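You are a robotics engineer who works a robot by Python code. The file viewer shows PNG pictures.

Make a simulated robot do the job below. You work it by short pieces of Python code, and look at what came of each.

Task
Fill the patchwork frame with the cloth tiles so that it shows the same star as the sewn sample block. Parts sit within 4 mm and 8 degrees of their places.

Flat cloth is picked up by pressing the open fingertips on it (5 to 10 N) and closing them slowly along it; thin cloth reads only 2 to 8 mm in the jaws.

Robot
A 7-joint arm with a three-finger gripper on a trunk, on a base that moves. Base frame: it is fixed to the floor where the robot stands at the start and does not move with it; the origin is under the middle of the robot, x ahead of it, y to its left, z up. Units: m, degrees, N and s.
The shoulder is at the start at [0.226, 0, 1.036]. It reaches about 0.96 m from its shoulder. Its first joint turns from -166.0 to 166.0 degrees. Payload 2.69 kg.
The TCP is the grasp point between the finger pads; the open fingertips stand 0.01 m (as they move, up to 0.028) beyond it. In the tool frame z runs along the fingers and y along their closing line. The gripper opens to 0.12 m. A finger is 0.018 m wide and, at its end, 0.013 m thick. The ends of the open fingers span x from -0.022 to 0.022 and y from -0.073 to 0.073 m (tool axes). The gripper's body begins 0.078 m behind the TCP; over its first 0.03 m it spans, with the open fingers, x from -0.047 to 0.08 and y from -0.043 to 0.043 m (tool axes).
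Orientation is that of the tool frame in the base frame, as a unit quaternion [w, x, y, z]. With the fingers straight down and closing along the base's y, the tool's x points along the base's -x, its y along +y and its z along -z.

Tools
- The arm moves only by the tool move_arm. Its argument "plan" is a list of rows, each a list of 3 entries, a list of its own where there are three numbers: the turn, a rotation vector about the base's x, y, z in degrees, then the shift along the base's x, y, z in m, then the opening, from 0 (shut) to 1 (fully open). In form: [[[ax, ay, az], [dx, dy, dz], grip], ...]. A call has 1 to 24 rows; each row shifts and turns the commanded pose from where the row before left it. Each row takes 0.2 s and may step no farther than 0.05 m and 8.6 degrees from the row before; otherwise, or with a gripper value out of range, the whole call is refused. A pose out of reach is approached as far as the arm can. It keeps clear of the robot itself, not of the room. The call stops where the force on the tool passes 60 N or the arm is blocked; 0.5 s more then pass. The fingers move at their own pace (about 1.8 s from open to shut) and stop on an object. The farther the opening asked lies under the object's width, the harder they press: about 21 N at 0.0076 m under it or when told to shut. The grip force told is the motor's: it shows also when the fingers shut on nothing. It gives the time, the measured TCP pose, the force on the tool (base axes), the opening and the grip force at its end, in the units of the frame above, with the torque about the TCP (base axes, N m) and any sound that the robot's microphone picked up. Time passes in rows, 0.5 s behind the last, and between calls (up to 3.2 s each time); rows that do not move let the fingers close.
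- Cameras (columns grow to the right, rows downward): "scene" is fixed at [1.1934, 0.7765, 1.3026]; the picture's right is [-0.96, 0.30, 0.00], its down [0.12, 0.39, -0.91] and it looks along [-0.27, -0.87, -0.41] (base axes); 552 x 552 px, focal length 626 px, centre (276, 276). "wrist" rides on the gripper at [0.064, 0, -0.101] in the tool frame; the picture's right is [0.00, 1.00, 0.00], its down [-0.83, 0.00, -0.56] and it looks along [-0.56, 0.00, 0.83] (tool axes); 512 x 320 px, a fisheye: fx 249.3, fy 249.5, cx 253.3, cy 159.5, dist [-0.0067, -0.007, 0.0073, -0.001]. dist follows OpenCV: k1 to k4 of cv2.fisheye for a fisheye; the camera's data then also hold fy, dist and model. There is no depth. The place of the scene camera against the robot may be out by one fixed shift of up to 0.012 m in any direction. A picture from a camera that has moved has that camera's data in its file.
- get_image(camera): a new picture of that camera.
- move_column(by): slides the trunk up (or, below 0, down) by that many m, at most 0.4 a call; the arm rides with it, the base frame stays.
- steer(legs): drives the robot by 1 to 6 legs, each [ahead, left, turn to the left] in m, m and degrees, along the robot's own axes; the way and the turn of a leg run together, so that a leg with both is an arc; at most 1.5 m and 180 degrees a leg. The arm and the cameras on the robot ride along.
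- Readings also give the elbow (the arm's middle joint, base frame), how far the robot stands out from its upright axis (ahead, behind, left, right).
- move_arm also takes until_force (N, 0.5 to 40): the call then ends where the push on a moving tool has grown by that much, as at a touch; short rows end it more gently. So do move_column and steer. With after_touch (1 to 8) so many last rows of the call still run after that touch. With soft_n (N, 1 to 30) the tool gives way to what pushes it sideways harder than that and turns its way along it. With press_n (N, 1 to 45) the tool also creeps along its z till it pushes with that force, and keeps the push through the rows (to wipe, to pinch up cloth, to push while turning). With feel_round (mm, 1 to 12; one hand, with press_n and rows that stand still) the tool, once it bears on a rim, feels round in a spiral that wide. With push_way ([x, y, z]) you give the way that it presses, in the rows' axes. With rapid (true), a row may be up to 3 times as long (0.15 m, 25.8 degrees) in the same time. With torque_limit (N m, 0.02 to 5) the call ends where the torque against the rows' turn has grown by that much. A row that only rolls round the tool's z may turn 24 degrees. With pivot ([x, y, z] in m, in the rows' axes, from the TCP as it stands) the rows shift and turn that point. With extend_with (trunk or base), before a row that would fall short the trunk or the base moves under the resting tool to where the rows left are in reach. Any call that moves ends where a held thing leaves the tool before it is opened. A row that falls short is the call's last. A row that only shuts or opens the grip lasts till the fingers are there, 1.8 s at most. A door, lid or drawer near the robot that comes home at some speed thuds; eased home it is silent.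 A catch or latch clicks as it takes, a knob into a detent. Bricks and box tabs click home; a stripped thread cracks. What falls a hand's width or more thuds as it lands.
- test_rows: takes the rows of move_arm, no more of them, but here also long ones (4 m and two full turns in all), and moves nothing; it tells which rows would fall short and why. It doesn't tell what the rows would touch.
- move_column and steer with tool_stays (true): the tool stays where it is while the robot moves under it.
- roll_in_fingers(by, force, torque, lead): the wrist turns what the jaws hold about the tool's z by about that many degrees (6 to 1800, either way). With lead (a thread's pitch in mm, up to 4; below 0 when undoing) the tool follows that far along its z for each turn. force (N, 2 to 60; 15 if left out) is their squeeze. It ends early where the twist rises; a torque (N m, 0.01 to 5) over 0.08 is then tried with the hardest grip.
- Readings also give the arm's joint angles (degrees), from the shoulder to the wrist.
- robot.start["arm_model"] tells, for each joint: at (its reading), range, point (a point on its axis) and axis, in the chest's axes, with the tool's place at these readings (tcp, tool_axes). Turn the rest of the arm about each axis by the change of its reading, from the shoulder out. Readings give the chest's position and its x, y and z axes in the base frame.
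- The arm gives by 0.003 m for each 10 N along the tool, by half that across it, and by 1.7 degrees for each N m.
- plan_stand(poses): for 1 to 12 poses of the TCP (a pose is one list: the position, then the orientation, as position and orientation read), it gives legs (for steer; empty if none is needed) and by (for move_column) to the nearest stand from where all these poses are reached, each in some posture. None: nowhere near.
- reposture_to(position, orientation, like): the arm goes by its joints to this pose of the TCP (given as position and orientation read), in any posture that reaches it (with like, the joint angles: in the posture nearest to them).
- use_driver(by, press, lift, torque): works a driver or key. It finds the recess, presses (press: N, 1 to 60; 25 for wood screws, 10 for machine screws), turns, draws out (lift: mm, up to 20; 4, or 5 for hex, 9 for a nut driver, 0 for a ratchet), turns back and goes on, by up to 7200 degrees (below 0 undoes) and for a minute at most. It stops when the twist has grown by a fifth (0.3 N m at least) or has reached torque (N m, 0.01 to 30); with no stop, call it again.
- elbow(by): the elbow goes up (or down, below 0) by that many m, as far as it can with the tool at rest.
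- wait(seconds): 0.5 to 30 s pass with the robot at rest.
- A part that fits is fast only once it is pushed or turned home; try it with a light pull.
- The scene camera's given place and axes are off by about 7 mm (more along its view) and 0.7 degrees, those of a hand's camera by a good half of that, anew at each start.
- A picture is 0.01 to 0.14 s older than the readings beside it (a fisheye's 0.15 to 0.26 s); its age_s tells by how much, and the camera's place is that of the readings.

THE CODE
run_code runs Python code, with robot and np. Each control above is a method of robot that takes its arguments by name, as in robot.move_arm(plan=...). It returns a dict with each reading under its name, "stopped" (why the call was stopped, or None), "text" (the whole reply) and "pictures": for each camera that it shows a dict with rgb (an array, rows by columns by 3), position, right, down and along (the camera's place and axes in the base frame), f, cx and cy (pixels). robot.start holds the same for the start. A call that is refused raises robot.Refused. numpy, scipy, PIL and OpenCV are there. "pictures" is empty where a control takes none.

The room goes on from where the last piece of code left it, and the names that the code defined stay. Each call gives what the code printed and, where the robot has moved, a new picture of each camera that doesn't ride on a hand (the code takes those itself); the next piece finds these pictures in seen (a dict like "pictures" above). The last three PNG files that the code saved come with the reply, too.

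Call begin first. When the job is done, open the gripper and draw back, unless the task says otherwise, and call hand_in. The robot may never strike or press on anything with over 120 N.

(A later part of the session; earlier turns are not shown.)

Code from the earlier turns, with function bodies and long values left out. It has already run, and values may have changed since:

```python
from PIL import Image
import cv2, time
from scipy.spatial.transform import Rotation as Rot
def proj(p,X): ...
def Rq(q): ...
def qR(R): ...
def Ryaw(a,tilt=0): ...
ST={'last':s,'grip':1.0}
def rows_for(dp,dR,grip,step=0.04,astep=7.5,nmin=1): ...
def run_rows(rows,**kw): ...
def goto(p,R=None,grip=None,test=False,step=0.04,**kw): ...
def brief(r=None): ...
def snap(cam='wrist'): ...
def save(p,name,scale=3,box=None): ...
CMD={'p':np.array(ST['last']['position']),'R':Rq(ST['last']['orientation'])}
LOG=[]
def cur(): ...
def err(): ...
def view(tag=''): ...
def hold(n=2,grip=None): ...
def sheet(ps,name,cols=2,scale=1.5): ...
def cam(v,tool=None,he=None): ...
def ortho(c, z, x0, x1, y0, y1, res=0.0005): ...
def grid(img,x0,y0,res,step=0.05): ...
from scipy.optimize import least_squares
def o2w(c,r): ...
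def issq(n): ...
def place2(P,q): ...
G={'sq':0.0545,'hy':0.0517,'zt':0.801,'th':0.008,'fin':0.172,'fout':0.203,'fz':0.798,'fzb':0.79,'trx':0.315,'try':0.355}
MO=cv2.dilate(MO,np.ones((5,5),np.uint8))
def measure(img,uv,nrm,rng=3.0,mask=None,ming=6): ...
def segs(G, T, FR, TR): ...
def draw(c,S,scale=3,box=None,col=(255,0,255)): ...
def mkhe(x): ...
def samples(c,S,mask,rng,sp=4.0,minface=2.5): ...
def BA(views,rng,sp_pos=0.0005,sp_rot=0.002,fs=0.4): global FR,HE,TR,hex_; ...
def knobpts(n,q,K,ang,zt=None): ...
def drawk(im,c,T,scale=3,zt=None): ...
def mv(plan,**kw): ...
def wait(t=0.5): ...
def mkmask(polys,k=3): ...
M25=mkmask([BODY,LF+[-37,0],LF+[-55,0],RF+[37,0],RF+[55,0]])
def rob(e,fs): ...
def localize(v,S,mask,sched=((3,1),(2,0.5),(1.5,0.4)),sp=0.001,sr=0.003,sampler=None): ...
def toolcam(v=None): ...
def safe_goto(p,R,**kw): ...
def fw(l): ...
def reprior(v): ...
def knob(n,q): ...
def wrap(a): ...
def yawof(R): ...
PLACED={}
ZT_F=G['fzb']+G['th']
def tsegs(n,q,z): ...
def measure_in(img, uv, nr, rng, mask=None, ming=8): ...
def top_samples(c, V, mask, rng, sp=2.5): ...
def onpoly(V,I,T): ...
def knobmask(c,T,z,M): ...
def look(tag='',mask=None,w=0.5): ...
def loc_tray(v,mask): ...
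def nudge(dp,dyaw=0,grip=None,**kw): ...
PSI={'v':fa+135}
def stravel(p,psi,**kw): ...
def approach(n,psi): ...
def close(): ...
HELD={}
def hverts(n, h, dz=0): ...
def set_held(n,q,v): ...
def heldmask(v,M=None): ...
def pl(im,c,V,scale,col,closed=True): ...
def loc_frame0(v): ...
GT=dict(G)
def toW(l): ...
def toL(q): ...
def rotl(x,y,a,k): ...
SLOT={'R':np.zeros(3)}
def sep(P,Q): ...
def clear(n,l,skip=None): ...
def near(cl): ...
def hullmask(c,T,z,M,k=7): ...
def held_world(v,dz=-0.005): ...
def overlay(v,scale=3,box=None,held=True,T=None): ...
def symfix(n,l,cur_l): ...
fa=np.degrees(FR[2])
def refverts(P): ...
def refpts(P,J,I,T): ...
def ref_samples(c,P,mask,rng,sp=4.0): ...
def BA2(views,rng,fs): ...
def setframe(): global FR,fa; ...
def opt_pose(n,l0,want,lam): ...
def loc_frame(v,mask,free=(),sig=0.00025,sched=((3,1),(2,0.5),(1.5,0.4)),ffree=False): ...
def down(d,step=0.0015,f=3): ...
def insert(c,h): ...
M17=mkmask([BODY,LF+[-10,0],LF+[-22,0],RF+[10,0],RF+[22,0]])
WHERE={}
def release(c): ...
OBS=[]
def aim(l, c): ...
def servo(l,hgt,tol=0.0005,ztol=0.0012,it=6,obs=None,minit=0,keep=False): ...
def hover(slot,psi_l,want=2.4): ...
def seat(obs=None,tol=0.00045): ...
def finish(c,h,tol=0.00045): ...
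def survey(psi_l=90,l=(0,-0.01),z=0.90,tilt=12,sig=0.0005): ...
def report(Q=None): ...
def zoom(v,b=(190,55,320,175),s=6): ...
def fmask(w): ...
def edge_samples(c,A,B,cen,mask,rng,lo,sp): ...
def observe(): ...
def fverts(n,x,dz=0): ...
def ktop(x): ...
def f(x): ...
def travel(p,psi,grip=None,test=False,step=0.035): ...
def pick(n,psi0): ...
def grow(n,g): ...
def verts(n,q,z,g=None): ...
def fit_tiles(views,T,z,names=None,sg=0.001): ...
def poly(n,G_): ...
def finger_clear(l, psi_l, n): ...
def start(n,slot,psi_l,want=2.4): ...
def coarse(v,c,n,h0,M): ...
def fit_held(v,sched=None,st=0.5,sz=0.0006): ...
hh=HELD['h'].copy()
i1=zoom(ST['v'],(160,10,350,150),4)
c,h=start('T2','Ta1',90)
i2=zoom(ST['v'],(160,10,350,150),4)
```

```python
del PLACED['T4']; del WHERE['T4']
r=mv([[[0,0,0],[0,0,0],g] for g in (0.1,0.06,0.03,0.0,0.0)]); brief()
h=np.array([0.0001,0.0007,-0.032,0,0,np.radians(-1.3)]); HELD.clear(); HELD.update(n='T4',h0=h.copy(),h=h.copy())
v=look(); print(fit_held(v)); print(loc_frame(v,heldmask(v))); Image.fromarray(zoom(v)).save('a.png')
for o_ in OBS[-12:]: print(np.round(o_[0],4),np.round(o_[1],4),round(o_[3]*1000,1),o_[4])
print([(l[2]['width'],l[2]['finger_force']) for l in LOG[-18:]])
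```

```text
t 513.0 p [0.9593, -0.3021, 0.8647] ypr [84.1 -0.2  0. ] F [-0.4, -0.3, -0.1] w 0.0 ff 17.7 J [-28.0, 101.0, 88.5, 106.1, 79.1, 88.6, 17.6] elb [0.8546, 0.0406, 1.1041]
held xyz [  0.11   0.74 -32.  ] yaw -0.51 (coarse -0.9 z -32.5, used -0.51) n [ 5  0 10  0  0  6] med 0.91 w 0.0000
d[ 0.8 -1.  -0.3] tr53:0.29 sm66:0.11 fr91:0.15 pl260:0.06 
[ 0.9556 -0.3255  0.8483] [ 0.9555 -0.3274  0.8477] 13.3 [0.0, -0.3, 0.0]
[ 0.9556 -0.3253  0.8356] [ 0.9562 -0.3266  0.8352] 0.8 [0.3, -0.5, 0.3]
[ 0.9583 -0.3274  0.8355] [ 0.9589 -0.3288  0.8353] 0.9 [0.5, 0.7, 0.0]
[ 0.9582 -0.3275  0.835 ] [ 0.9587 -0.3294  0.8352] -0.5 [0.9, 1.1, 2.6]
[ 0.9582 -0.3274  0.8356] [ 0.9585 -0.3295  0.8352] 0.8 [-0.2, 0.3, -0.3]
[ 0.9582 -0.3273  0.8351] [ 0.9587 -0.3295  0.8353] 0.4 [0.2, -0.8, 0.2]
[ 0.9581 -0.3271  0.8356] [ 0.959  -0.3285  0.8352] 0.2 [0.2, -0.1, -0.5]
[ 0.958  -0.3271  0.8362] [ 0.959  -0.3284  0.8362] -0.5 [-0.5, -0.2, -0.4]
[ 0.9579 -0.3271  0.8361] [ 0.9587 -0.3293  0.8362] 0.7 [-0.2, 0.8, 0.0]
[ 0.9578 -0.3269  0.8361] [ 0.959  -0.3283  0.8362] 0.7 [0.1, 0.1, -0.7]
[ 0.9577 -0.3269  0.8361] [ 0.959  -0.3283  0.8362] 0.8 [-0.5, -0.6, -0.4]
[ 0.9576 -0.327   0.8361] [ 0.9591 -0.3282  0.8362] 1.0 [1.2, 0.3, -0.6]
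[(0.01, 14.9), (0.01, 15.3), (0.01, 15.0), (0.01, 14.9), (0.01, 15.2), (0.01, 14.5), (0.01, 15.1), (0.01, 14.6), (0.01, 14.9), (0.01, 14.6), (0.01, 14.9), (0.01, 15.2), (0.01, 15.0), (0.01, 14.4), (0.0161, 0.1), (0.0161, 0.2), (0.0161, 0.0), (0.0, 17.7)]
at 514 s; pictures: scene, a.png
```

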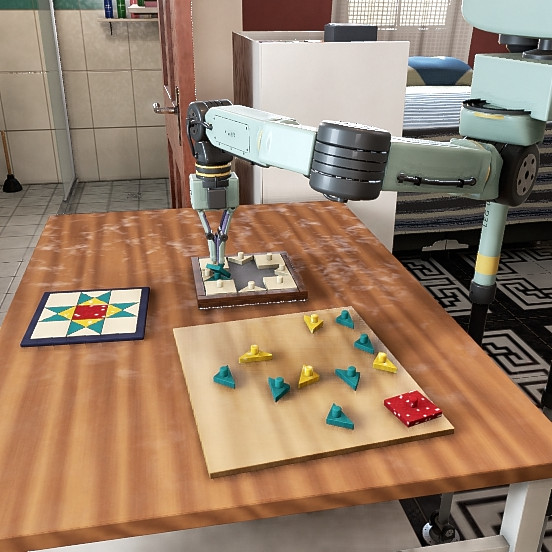

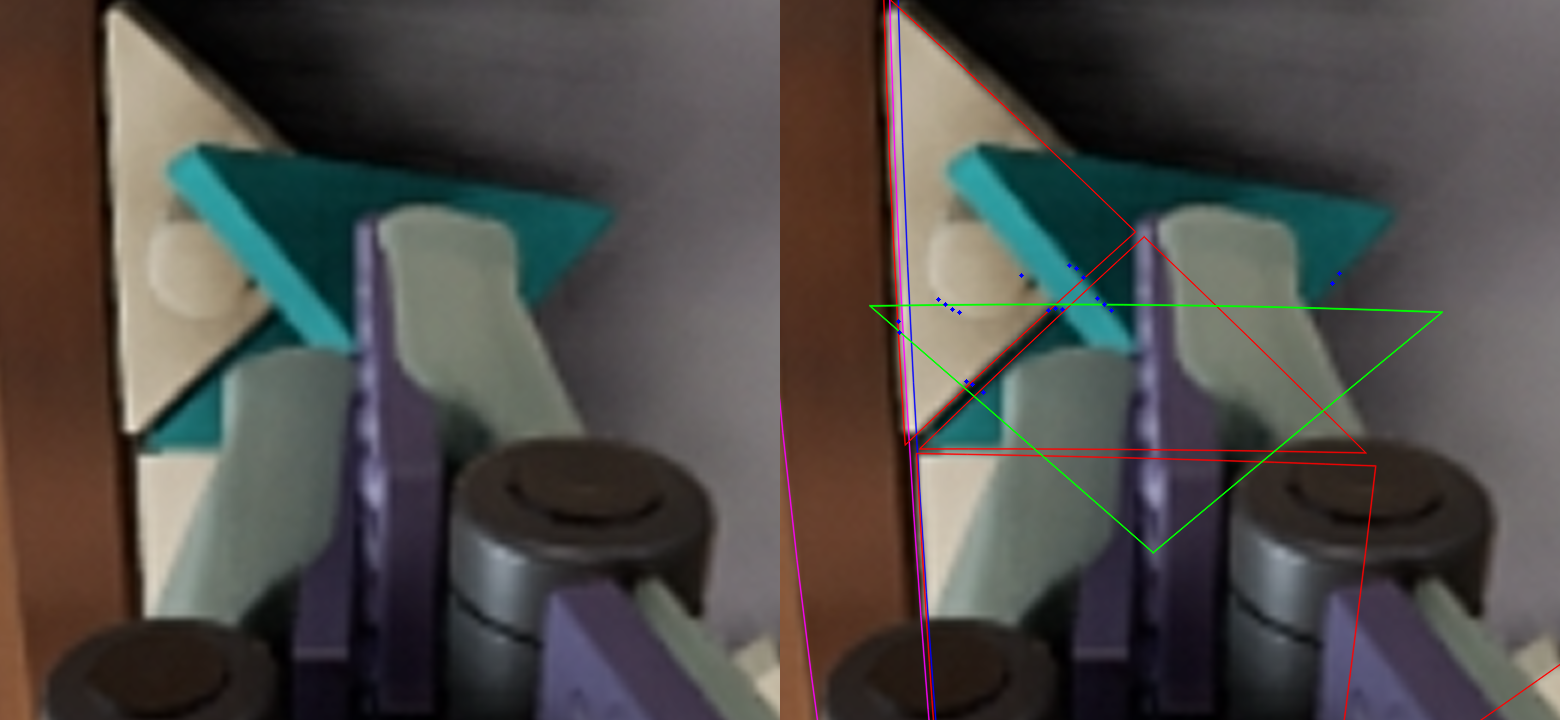

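```python
HELD.clear()
mv([[[0,0,0],[0,0,0.004],0.0]]*6); 
stravel([*CMD['p'][:2],0.89],PSI['v'],grip=1.0)
dv=[]
for l,ps in (((0.055,0.012),90),((0.035,0.0),180),((0.07,0.0),0)):
    stravel([*fw(l),0.875],fa+ps,grip=1.0); v=look('d',MO,w=0.8); print(loc_frame(v,MO)); dv.append(v)
ims=[]
for v in dv:
    u=np.int32(proj(cam(v),[*fw((0.056,0)),0.81])[0]); u[1]=max(u[1],55); ims.append(draw(cam(v),[],6,(u[0]-55,u[1]-55,u[0]+55,u[1]+55))); v['off']=u-55
Image.fromarray(np.hstack(ims)).save('a.png')
p=snap('scene'); save(p,'b.png',8,(180,235,320,315))
```

```text
d[-0.7 -0.5 -0. ] tr81:0.24 sm51:0.15 fr107:0.10 pl364:0.09 
d[ 0.1 -0.  -0.9] tr105:0.23 fr150:0.20 pl531:0.12 
d[-0.3 -0.6  0.1] tr50:0.08 sm49:0.11 fr84:0.25 pl315:0.16
at 529 s; pictures: scene, a.png, b.png
```

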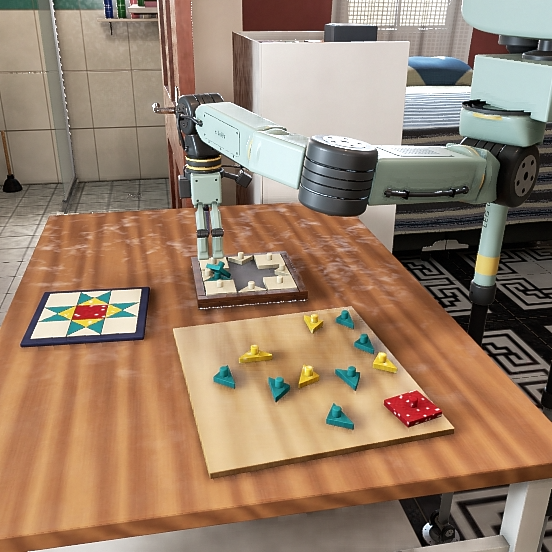

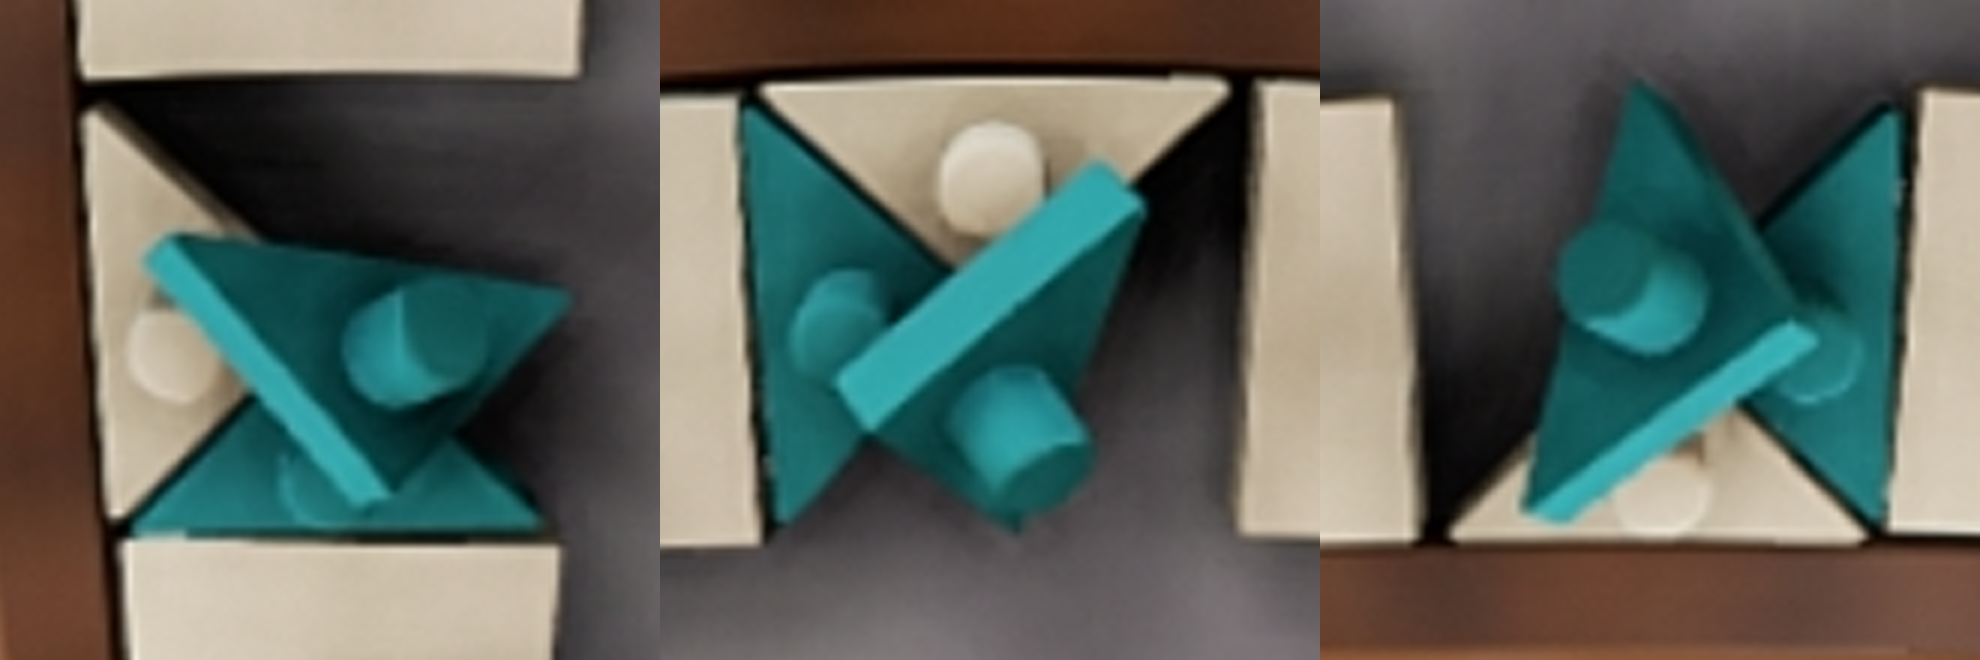

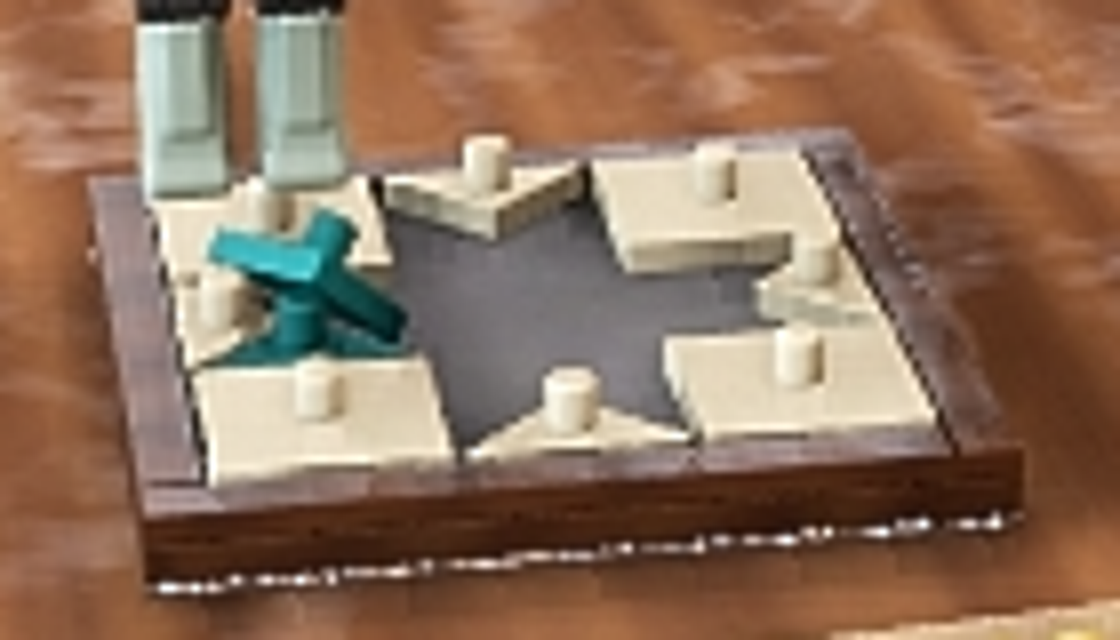

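```python
cs=[cam(v) for v in dv]; offs=[v['off']*6 for v in dv]
cl=[{0:(175,232),2:(577,297),1:(388,498),3:(445,325)},{0:(1148-660,205),1:(870-660,432),2:(1020-660,539),3:(1046-660,478)},{0:(1521-1320,515),1:(1796-1320,318),2:(1636-1320,74),3:(1605-1320,268)}]
def f(x):
    V=np.vstack([fverts('T4',x),ktop(x)])
    return np.concatenate([proj(c,V[k])[0]-((np.array(u)+o)/6-0.5) for c,o,d in zip(cs,offs,cl) for k,u in d.items()])
x=np.array([*fw((0.05,0)),0.818,-0.4,-0.3,np.radians(80)])
o=least_squares(f,x,x_scale=0.001); x=o.x; print(x[:3],np.degrees(x[3:]),np.round(o.fun,1))
def refine_free(n,x,cs,masks,extra=lambda x:np.zeros(0)):
    a=np.linspace(0,2*np.pi,16)
    for rng in (2,1.5):
        obs=[]
        for c,M in zip(cs,masks):
            M=M.copy(); kp=np.vstack([x[:3]+Rot.from_euler('xyz',x[3:]).apply(np.stack([0.006*np.cos(a),0.006*np.sin(a),np.full(16,z)],1)) for z in (0,0.0125)]); cv2.fillConvexPoly(M,cv2.convexHull(np.int32(np.round(proj(c,kp)))),1)
            obs.append(top_samples(c,fverts(n,x),M,rng,sp=1.5))
        x=least_squares(lambda x:np.concatenate([rob(((proj(c,onpoly(fverts(n,x),I,T))-uv)*nr).sum(1),0.4) for c,(I,T,uv,nr) in zip(cs,obs)]+[extra(x)]),x,x_scale=0.001).x
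    return x
XF=refine_free('T4',x,cs,[MO]*3,lambda x:f(x)*0.7); print(XF[:3],np.degrees(XF[3:]))
RT=Rot.from_euler('xyz',XF[3:]); ax=RT.apply([0,0,1]); print('axis',ax,np.degrees(np.arccos(ax[2])),np.degrees(np.arctan2(ax[1],ax[0]))); print(fverts('T4',XF),fverts('T4',XF,-0.009))
ims=[]
for c,of in zip(cs,offs):
    im=draw(c,[],6); pl(im,c,fverts('T4',XF),6,(0,255,0)); cv2.circle(im,tuple(np.int32((proj(c,ktop(XF))[0]+.5)*6)),4,(255,0,0),-1); ims.append(im[of[1]:of[1]+660,of[0]:of[0]+660])
Image.fromarray(np.hstack(ims)).save('a.png')
```

```text
[ 0.9533 -0.3102  0.8161] [-30.2479 -32.9944  84.4069] [-2.  -0.7  0.6 -0.5  1.3 -0.2  1.   0.8  0.4 -1.2 -1.2 -0.2 -0.6 -0.5 -0.1  0.  -0.9  0.7 -0.5 -0.2  0.4 -0.9  0.2 -0.7]
[ 0.9535 -0.3105  0.8169] [-30.6765 -33.9084  85.2042]
axis [-0.5485 -0.4355  0.7138] 44.45576629042025 -141.55402369749237
[[ 0.975  -0.3292  0.822 ]
 [ 0.9546 -0.2976  0.8256]
 [ 0.9305 -0.3102  0.7994]] [[ 0.9799 -0.3253  0.8156]
 [ 0.9595 -0.2937  0.8192]
 [ 0.9354 -0.3063  0.793 ]]
at 529 s; pictures: a.png
```

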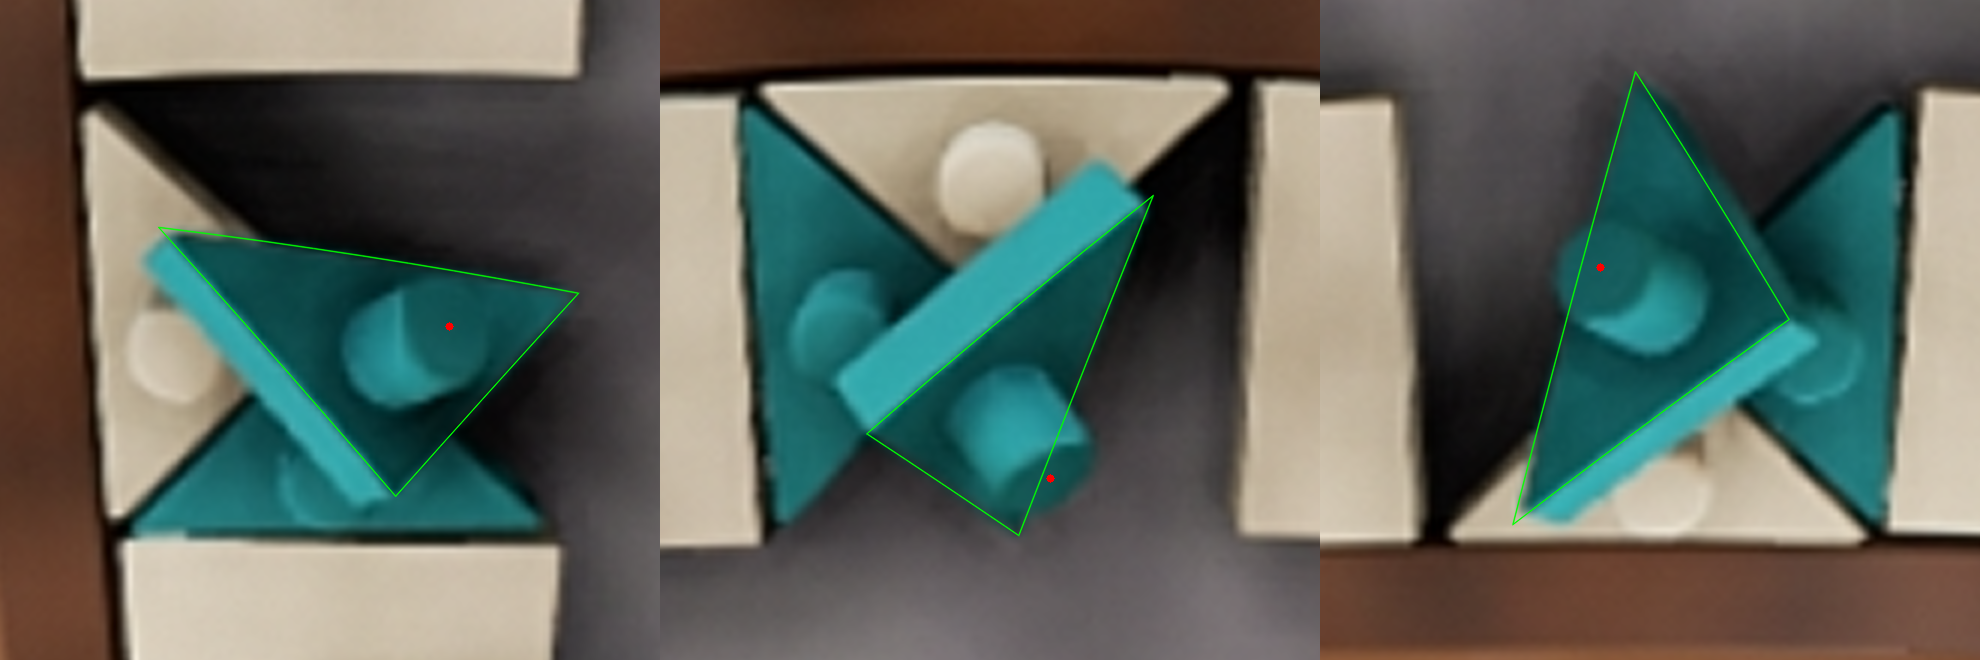

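```python
def boxpts(x,y,z,n=6): return np.array([[a,b,c] for a in np.linspace(*x,n) for b in np.linspace(*y,n) for c in np.linspace(*z,n)])
HP={'single':boxpts((-.009,.009),(-.024,-.010),(0.0,0.029)),'double':boxpts((-.022,.022),(.010,.024),(0.0,0.029)),
    'knuck':np.vstack([boxpts((-.012,.012),(-.034,-.010),(-.078,0.005)),boxpts((-.025,.025),(.010,.034),(-.078,0.005))]),'body':boxpts((-.047,.095),(-.045,.045),(-.14,-.078))}
def hmap(P):
    z=np.full(len(P),0.778); L=np.array([toL(np.array([p[0],p[1],0]))[:2] for p in P]); m=np.abs(L).max(1)
    z[m<0.1025]=0.8015; z[m<0.083]=0.795
    for n,q in PLACED.items():
        W=np.float32(place2(poly(n,GT),q)*1000); k=knob(n,q)
        for i,p in enumerate(P):
            if cv2.pointPolygonTest(W,(float(p[0]*1000),float(p[1]*1000)),True)>-2: z[i]=max(z[i],0.8045)
            if np.hypot(*(p[:2]-k))<0.009: z[i]=0.8165
    return z
pg=XF[:3]+ax*0.0322
for rel in range(0,360,20):
    Rg=RT*Ryaw(rel); cl={k:round(float(((pg+Rg.apply(P))[:,2]-hmap(pg+Rg.apply(P))).min()*1000),1) for k,P in HP.items()}
    fw_=Rg.apply([-1,0,0]); rv=(Rg*CMD['R'].inv())
    # reach test: first yaw upright, then lean
    lean=Rot.align_vectors([ax],[[0,0,1]])[0]; psi=(yawof(lean.inv()*Rg)+60)%360-60; dy=psi-PSI['v']; dp=pg+ax*0.03-CMD['p']
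    rows=[[[0,0,dy/10],[0,0,0.002],0.2]]*10+[[list(lean.as_rotvec(degrees=True)/10),list((dp-[0,0,0.02])/10),0.2]]*10+[[[0,0,0],list(-ax*0.03),0.2]]
    print(rel,round(psi),cl,robot.test_rows(plan=[[[float(a) for a in r_[0]],[float(a) for a in r_[1]],r_[2]] for r_ in rows])['text'][:110])
```

```text
0 76 {'single': 12.7, 'double': 1.8, 'knuck': 13.0, 'body': 37.9} every row is in reach
20 96 {'single': 13.2, 'double': 0.5, 'knuck': 10.8, 'body': 53.1} every row is in reach
40 116 {'single': 12.9, 'double': -5.1, 'knuck': 4.8, 'body': 57.4} every row is in reach
60 136 {'single': 12.8, 'double': -0.0, 'knuck': 9.5, 'body': 43.7} every row is in reach
80 156 {'single': 11.9, 'double': 2.2, 'knuck': 6.7, 'body': 48.0} every row is in reach
100 176 {'single': 12.9, 'double': 1.5, 'knuck': 8.0, 'body': 48.5} every row is in reach
120 196 {'single': 12.0, 'double': -1.9, 'knuck': 6.5, 'body': 56.4} every row is in reach
140 216 {'single': 18.3, 'double': -1.5, 'knuck': 13.2, 'body': 56.0} every row is in reach
160 236 {'single': 13.2, 'double': 4.4, 'knuck': 10.2, 'body': 38.3} every row is in reach
180 256 {'single': 9.0, 'double': 14.2, 'knuck': 20.3, 'body': 45.8} would fall short: row 18, 19, 20, 21 (row 18: joint 6, 7 at its end (1 is at the shoulder); short by 0.007 m a
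200 276 {'single': 6.7, 'double': 13.5, 'knuck': 16.8, 'body': 49.8} would fall short: row 13, 14, 15, 16, 17, 18, 19, 20, 21 (row 13: joint 2, 7 at its end (1 is at the shoulder)
220 296 {'single': 6.4, 'double': 13.2, 'knuck': 13.3, 'body': 57.5} would fall short: row 10, 11, 12, 13, 14, 15, 16, 17, 18, 19, 20, 21 (row 10: joint 2, 7 at its end (1 is at t
240 -44 {'single': 6.8, 'double': 13.2, 'knuck': 8.9, 'body': 44.5} every row is in reach
260 -24 {'single': 6.4, 'double': 13.8, 'knuck': 9.9, 'body': 35.7} every row is in reach
280 -4 {'single': 7.0, 'double': 12.4, 'knuck': 9.5, 'body': 20.9} every row is in reach
300 16 {'single': 10.7, 'double': 12.7, 'knuck': 14.9, 'body': 25.4} every row is in reach
320 36 {'single': 15.9, 'double': 9.2, 'knuck': 22.3, 'body': 25.6} every row is in reach
340 56 {'single': 12.6, 'double': 4.5, 'knuck': 17.6, 'body': 21.2} every row is in reach
at 529 s; pictures: scene
```

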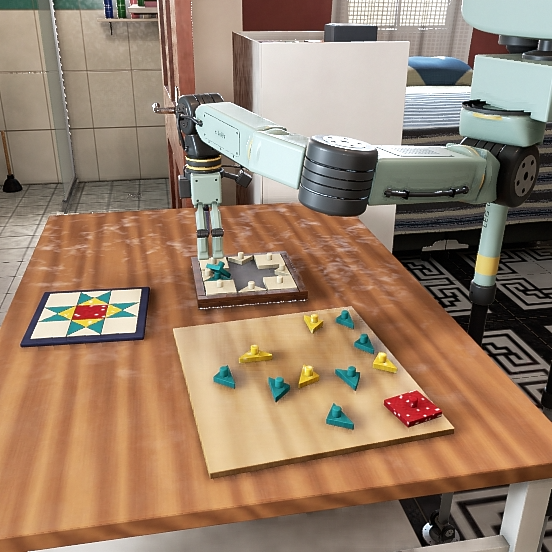

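```python
Rg=RT*Ryaw(255); lean=Rot.align_vectors([ax],[[0,0,1]])[0]; psi=(yawof(lean.inv()*Rg)+60)%360-60; print(psi)
pa=pg+ax*0.045
stravel([pa[0],pa[1],0.89],psi,grip=0.2)
run_rows(rows_for(pa-CMD['p'],Rg*CMD['R'].inv(),0.2,step=0.01,astep=4)); brief()
def tile_in_tool(v,n,X):
    x2=refine_free(n,X,[cam(v)],[M25],lambda x:(x-X)/[0.001,0.001,0.001,0.01,0.01,0.01]); return v['fit'][1].inv().apply(x2[:3]-v['fit'][0])*1000
for d in (0.025,0.012):
    v=look('d'); s_=loc_frame(v,M25); e=pg+ax*d-v['fit'][0]; dr=Rg*v['fit'][1].inv(); print(s_,np.round(e*1000,1),dr.as_rotvec(degrees=True),ST['last']['force'],tile_in_tool(v,'T4',XF))
    r=run_rows(rows_for(e,dr,0.2,step=0.004),until_force=4)
v=look('d'); s_=loc_frame(v,M25); print(s_,'tile in tool',v['fit'][1].inv().apply(XF[:3]-v['fit'][0])*1000,tile_in_tool(v,'T4',XF)); brief()
c=cam(v); im=overlay(v); pl(im,c,fverts('T4',XF),3,(0,255,0)); Image.fromarray(im).save('a.png')
```

```text
-29.355508158547703
t 533.5 p [0.9111, -0.344, 0.8718] ypr [-35.6 -15.2  42.3] F [0.1, 0.1, -0.5] w 0.0239 ff 0.0 J [-2.2, 110.6, 102.4, 116.3, 99.2, 108.8, 99.7] elb [0.8681, -0.114, 1.1499]
d[-0.5 -1.8 -0.5] tr33:0.13 sm14:0.26 fr90:0.21 pl269:0.09  [ 11.5  10.5 -13.6] [-0.0275  0.094   0.1838] [0.1, 0.4, -0.8] [ 0.742   1.6771 79.0626]
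d[-1.3 -0.8 -0.5] tr36:0.11 sm18:0.20 fr76:0.19 pl278:0.11  [ 7.2  5.4 -9.4] [-0.0838 -0.0199 -0.1447] [0.4, -0.2, -0.9] [-0.4623 -0.5922 58.9254]
d[-1.7 -1.4 -0.7] tr37:0.13 sm16:0.33 fr66:0.13 pl283:0.15  tile in tool [-0.0966  0.629  43.8781] [-0.4637  0.4006 45.9991]
t 537.7 p [0.9309, -0.3286, 0.8485] ypr [-35.4 -15.1  42.4] F [-0.2, 0.1, -0.4] w 0.0239 ff 0.0 J [-4.6, 108.2, 105.0, 116.5, 103.5, 106.6, 100.8] elb [0.8703, -0.1006, 1.1418]
at 538 s; pictures: scene, a.png
```

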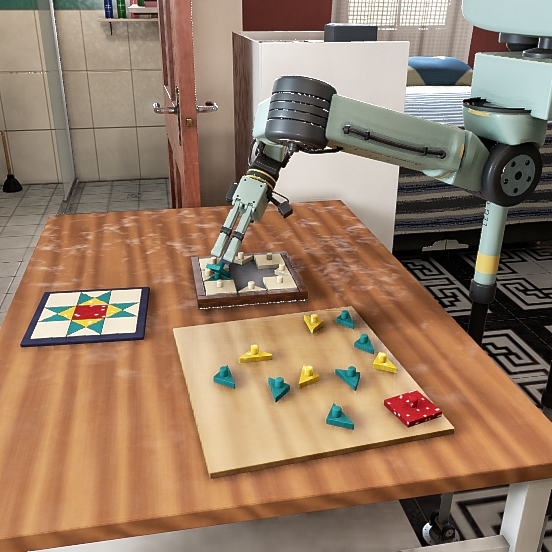

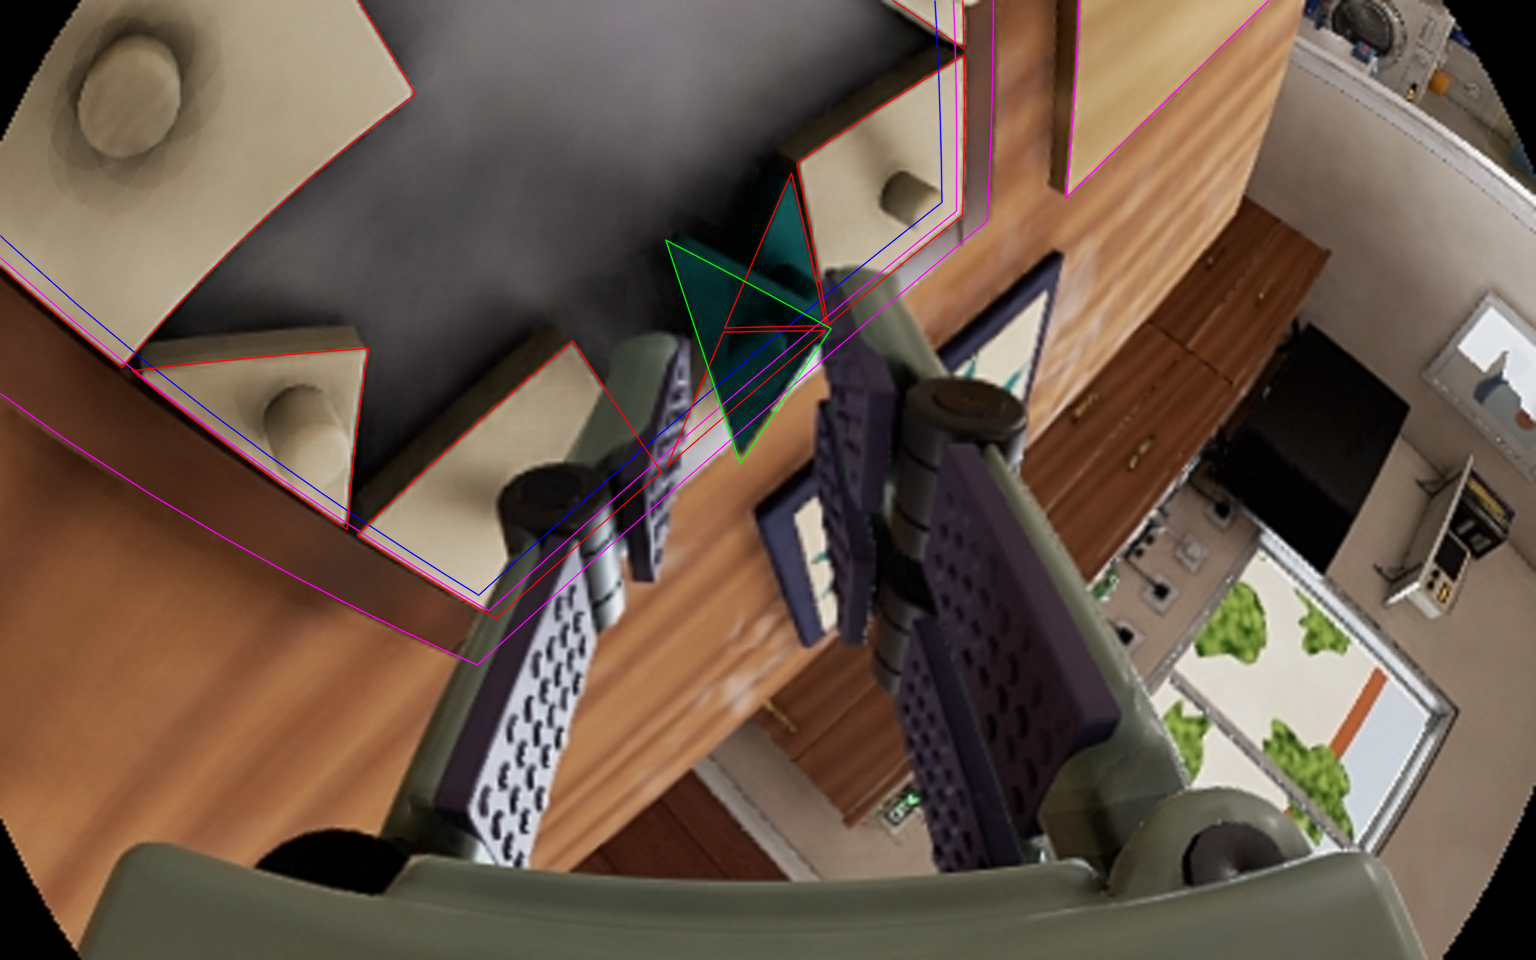

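```python
GRIP=0.055
def close():
    return mv([[[0,0,0],[0,0,0],g] for g in (0.16,0.125,0.09,GRIP,GRIP,GRIP)])
for i in range(4):
    e=pg+ax*0.0003-v['fit'][0]
    r=run_rows(rows_for(e*(1 if i==0 else 0.7),Rot.identity(),0.2,step=0.002),until_force=3)
    v=look('d'); s_=loc_frame(v,M25); t=v['fit'][1].inv().apply(XF[:3]-v['fit'][0])*1000; print(s_,t,ST['last']['force'])
    if abs(t[0])<0.6 and abs(t[1])<1.2 and 31.5<t[2]<33.5: break
c=cam(v); im=draw(c,[],5); pl(im,c,fverts('T4',XF),5,(0,255,0)); i1=im[300:900,950:1600]
r=close(); brief(); v=look(); i2=draw(cam(v),[],5)[300:900,950:1600]
h=np.array([0.0001,0.0007,-t[2]/1000,0,0,np.radians(-255+360)]); HELD.clear(); HELD.update(n='T4',h0=h.copy(),h=h.copy()); print(fit_held(v,st=2))
if 0.009<r['width']<0.0125:
    mv([[[0,0,0],[-0.0005,-0.0003,0.002],GRIP]]*8); v=look(); print(fit_held(v,st=2)); brief()
i3=draw(cam(v),[],5); pl(i3,toolcam(v),hverts('T4',HELD['h']),5,(0,255,0))
Image.fromarray(np.hstack([i1,i2,i3[300:900,950:1600]])).save('a.png')
```

```text
d[-1.  -1.1 -0.5] tr37:0.13 sm16:0.28 fr71:0.11 pl289:0.12  [ 0.687   0.2716 32.2156] [0.4, -0.2, 0.6]
d[-1.7 -0.5 -0.3] tr39:0.15 sm16:0.29 fr70:0.11 pl282:0.13  [-0.1644  0.3265 32.6734] [0.1, -0.3, -0.9]
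t 543.5 p [0.937, -0.3244, 0.8402] ypr [-35.4 -15.1  42.4] F [-0.1, 0.6, 0.0] w 0.0098 ff 12.1 J [-5.3, 107.8, 106.1, 116.4, 104.7, 105.6, 101.2] elb [0.8724, -0.0948, 1.1357]
held xyz [ -0.05   0.45 -33.19] yaw 105.77 (coarse 105.8 z -33.2, used 105.77) n [18 26 21  0 32] med 0.12 w 0.0098
held xyz [ -0.04   0.53 -33.27] yaw 105.68 (coarse 105.8 z -32.7, used 105.73) n [18 34 24  0 31] med 0.16 w 0.0098
t 546.5 p [0.9311, -0.3274, 0.8572] ypr [-35.4 -15.1  42.4] F [-0.5, 0.5, -0.6] w 0.0098 ff 12.4 J [-5.4, 109.2, 104.3, 116.6, 102.8, 106.6, 101.6] elb [0.8689, -0.0943, 1.1461]
at 547 s; pictures: scene, a.png
```

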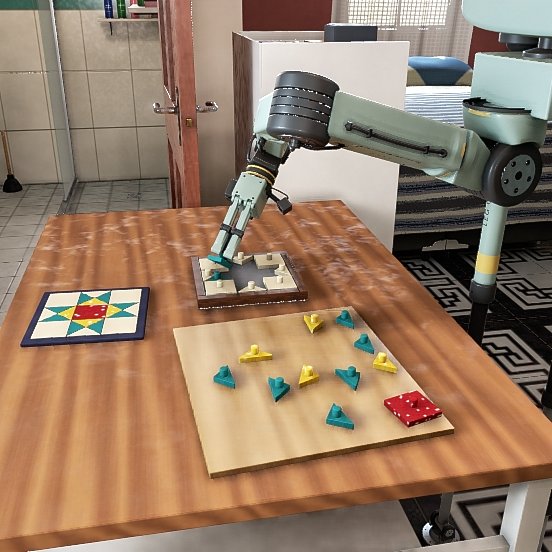

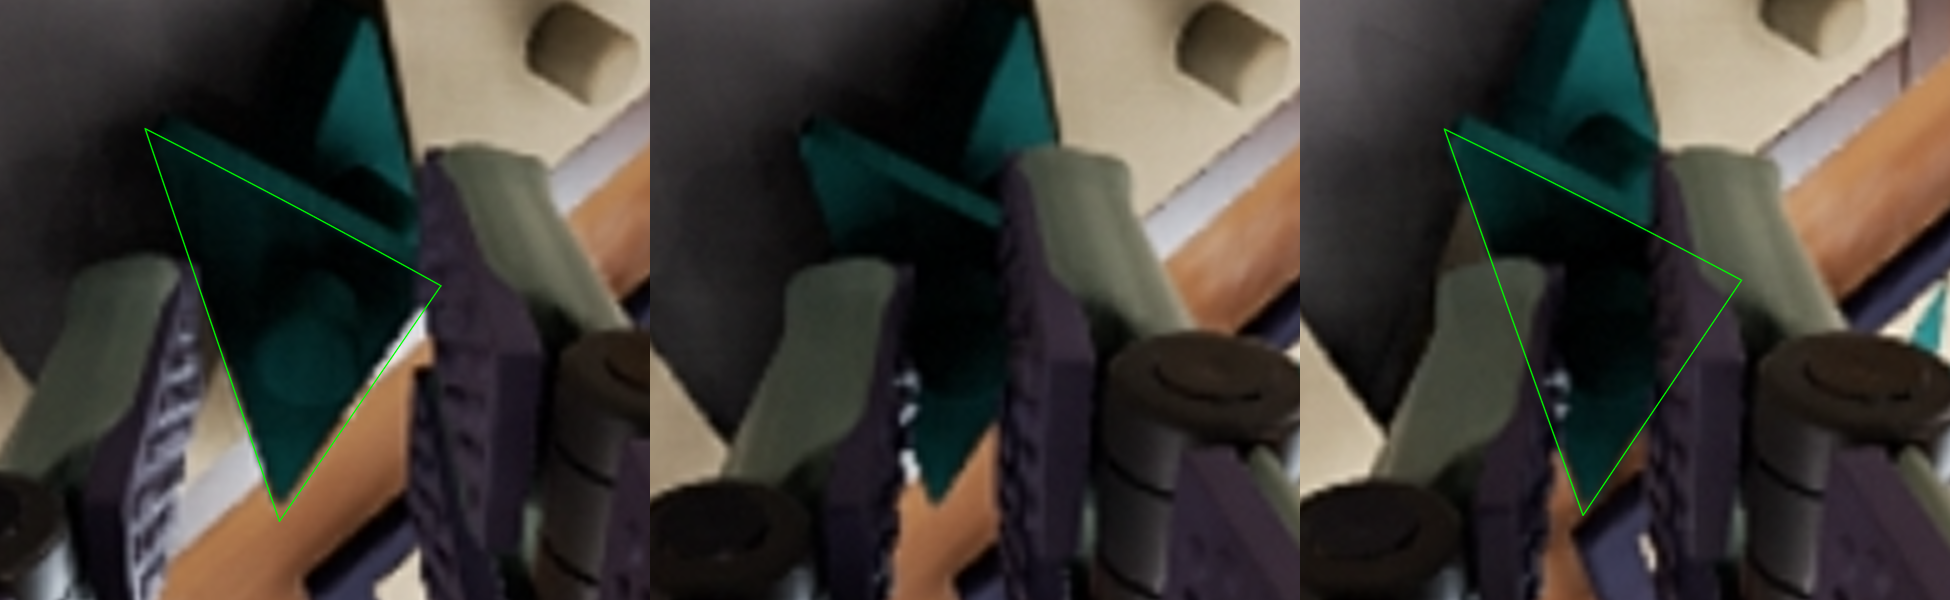

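```python
mv([[[0,0,0],[0,0,0.004],GRIP]]*5)
run_rows(rows_for(np.array([0.02,0.03,0.0]),Ryaw(-15)*CMD['R'].inv(),GRIP,step=0.006,astep=2.5)); PSI['v']=-15; print(fit_held(look())); brief()
stravel([1.01,-0.085,0.872],0); v=look(); print(fit_held(v),loc_tray(v,heldmask(v)))
nudge([0,0,G['zt']-HELD['h'][2]+0.006-v['fit'][0][2]]); r=down(0.009,f=2.5); v=look(); print(fit_held(v),loc_tray(v,heldmask(v)),v['fit'][0]); brief()
def crop(v,s=4): return draw(cam(v),[],s,(200,65,305,175))
ims=[crop(v)]
mv([[[0,0,0],[0,0,0],0.135]])
for t in (0.5,1,2): v=look(w=t); ims.append(crop(v)); brief()
Image.fromarray(np.hstack(ims)).save('a.png')
```

```text
held xyz [  0.04   0.54 -33.24] yaw 105.66 (coarse 105.3 z -32.7, used 105.68) n [18 35 25  0 24] med 0.15 w 0.0098
t 552.6 p [0.9528, -0.2959, 0.8769] ypr [-15.1   0.1   0.2] F [-0.1, -0.2, -0.1] w 0.0098 ff 11.5 J [-29.1, 97.4, 83.8, 107.6, 81.1, 93.8, 115.7] elb [0.8546, 0.0476, 1.0826]
held xyz [  0.01   0.53 -33.33] yaw 105.88 (coarse 105.7 z -32.7, used 105.73) n [18 27 25  0 34] med 0.17 w 0.0098 {'d': array([-1.12, -0.28, -0.72]), 'r': array([-0.04,  0.08, -0.06]), 'n': 235, 'med': np.float64(0.2)}
STOPPED: stopped in row 6: the force on the tool changed by as much as was asked; the commanded pos
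held xyz [  0.04   0.6  -33.21] yaw 105.38 (coarse 104.9 z -33.2, used 105.68) n [18 11 25  0 34] med 0.19 w 0.0098 {'d': array([ 0.29, -0.51,  0.2 ]), 'r': array([-0.04,  0.03,  0.01]), 'n': 222, 'med': np.float64(0.16)} [ 1.012  -0.086   0.8306]
t 561.0 p [1.0117, -0.0855, 0.8304] ypr [-0.3  0.1 -0. ] F [-0.4, -0.1, -0.5] w 0.0098 ff 12.2 J [-54.1, 93.0, 87.6, 106.0, 86.3, 91.6, 127.9] elb [0.7639, 0.1782, 1.0539]
t 562.1 p [1.0117, -0.0855, 0.8304] ypr [-0.3  0.1 -0. ] F [1.0, 0.8, 0.7] w 0.0161 ff 0.1 J [-54.1, 93.0, 87.6, 106.0, 86.3, 91.6, 127.9] elb [0.7639, 0.1782, 1.0539]
t 563.1 p [1.0117, -0.0855, 0.8304] ypr [-0.3  0.1 -0. ] F [0.6, -0.2, -0.4] w 0.0161 ff 0.2 J [-54.1, 93.0, 87.6, 106.0, 86.3, 91.6, 127.9] elb [0.7639, 0.1782, 1.0539]
t 565.1 p [1.0117, -0.0855, 0.8304] ypr [-0.3  0.1 -0. ] F [0.6, -0.2, 0.1] w 0.0161 ff 0.0 J [-54.1, 93.0, 87.6, 106.0, 86.3, 91.6, 127.9] elb [0.7639, 0.1782, 1.0539]
at 565 s; pictures: scene, a.png
```

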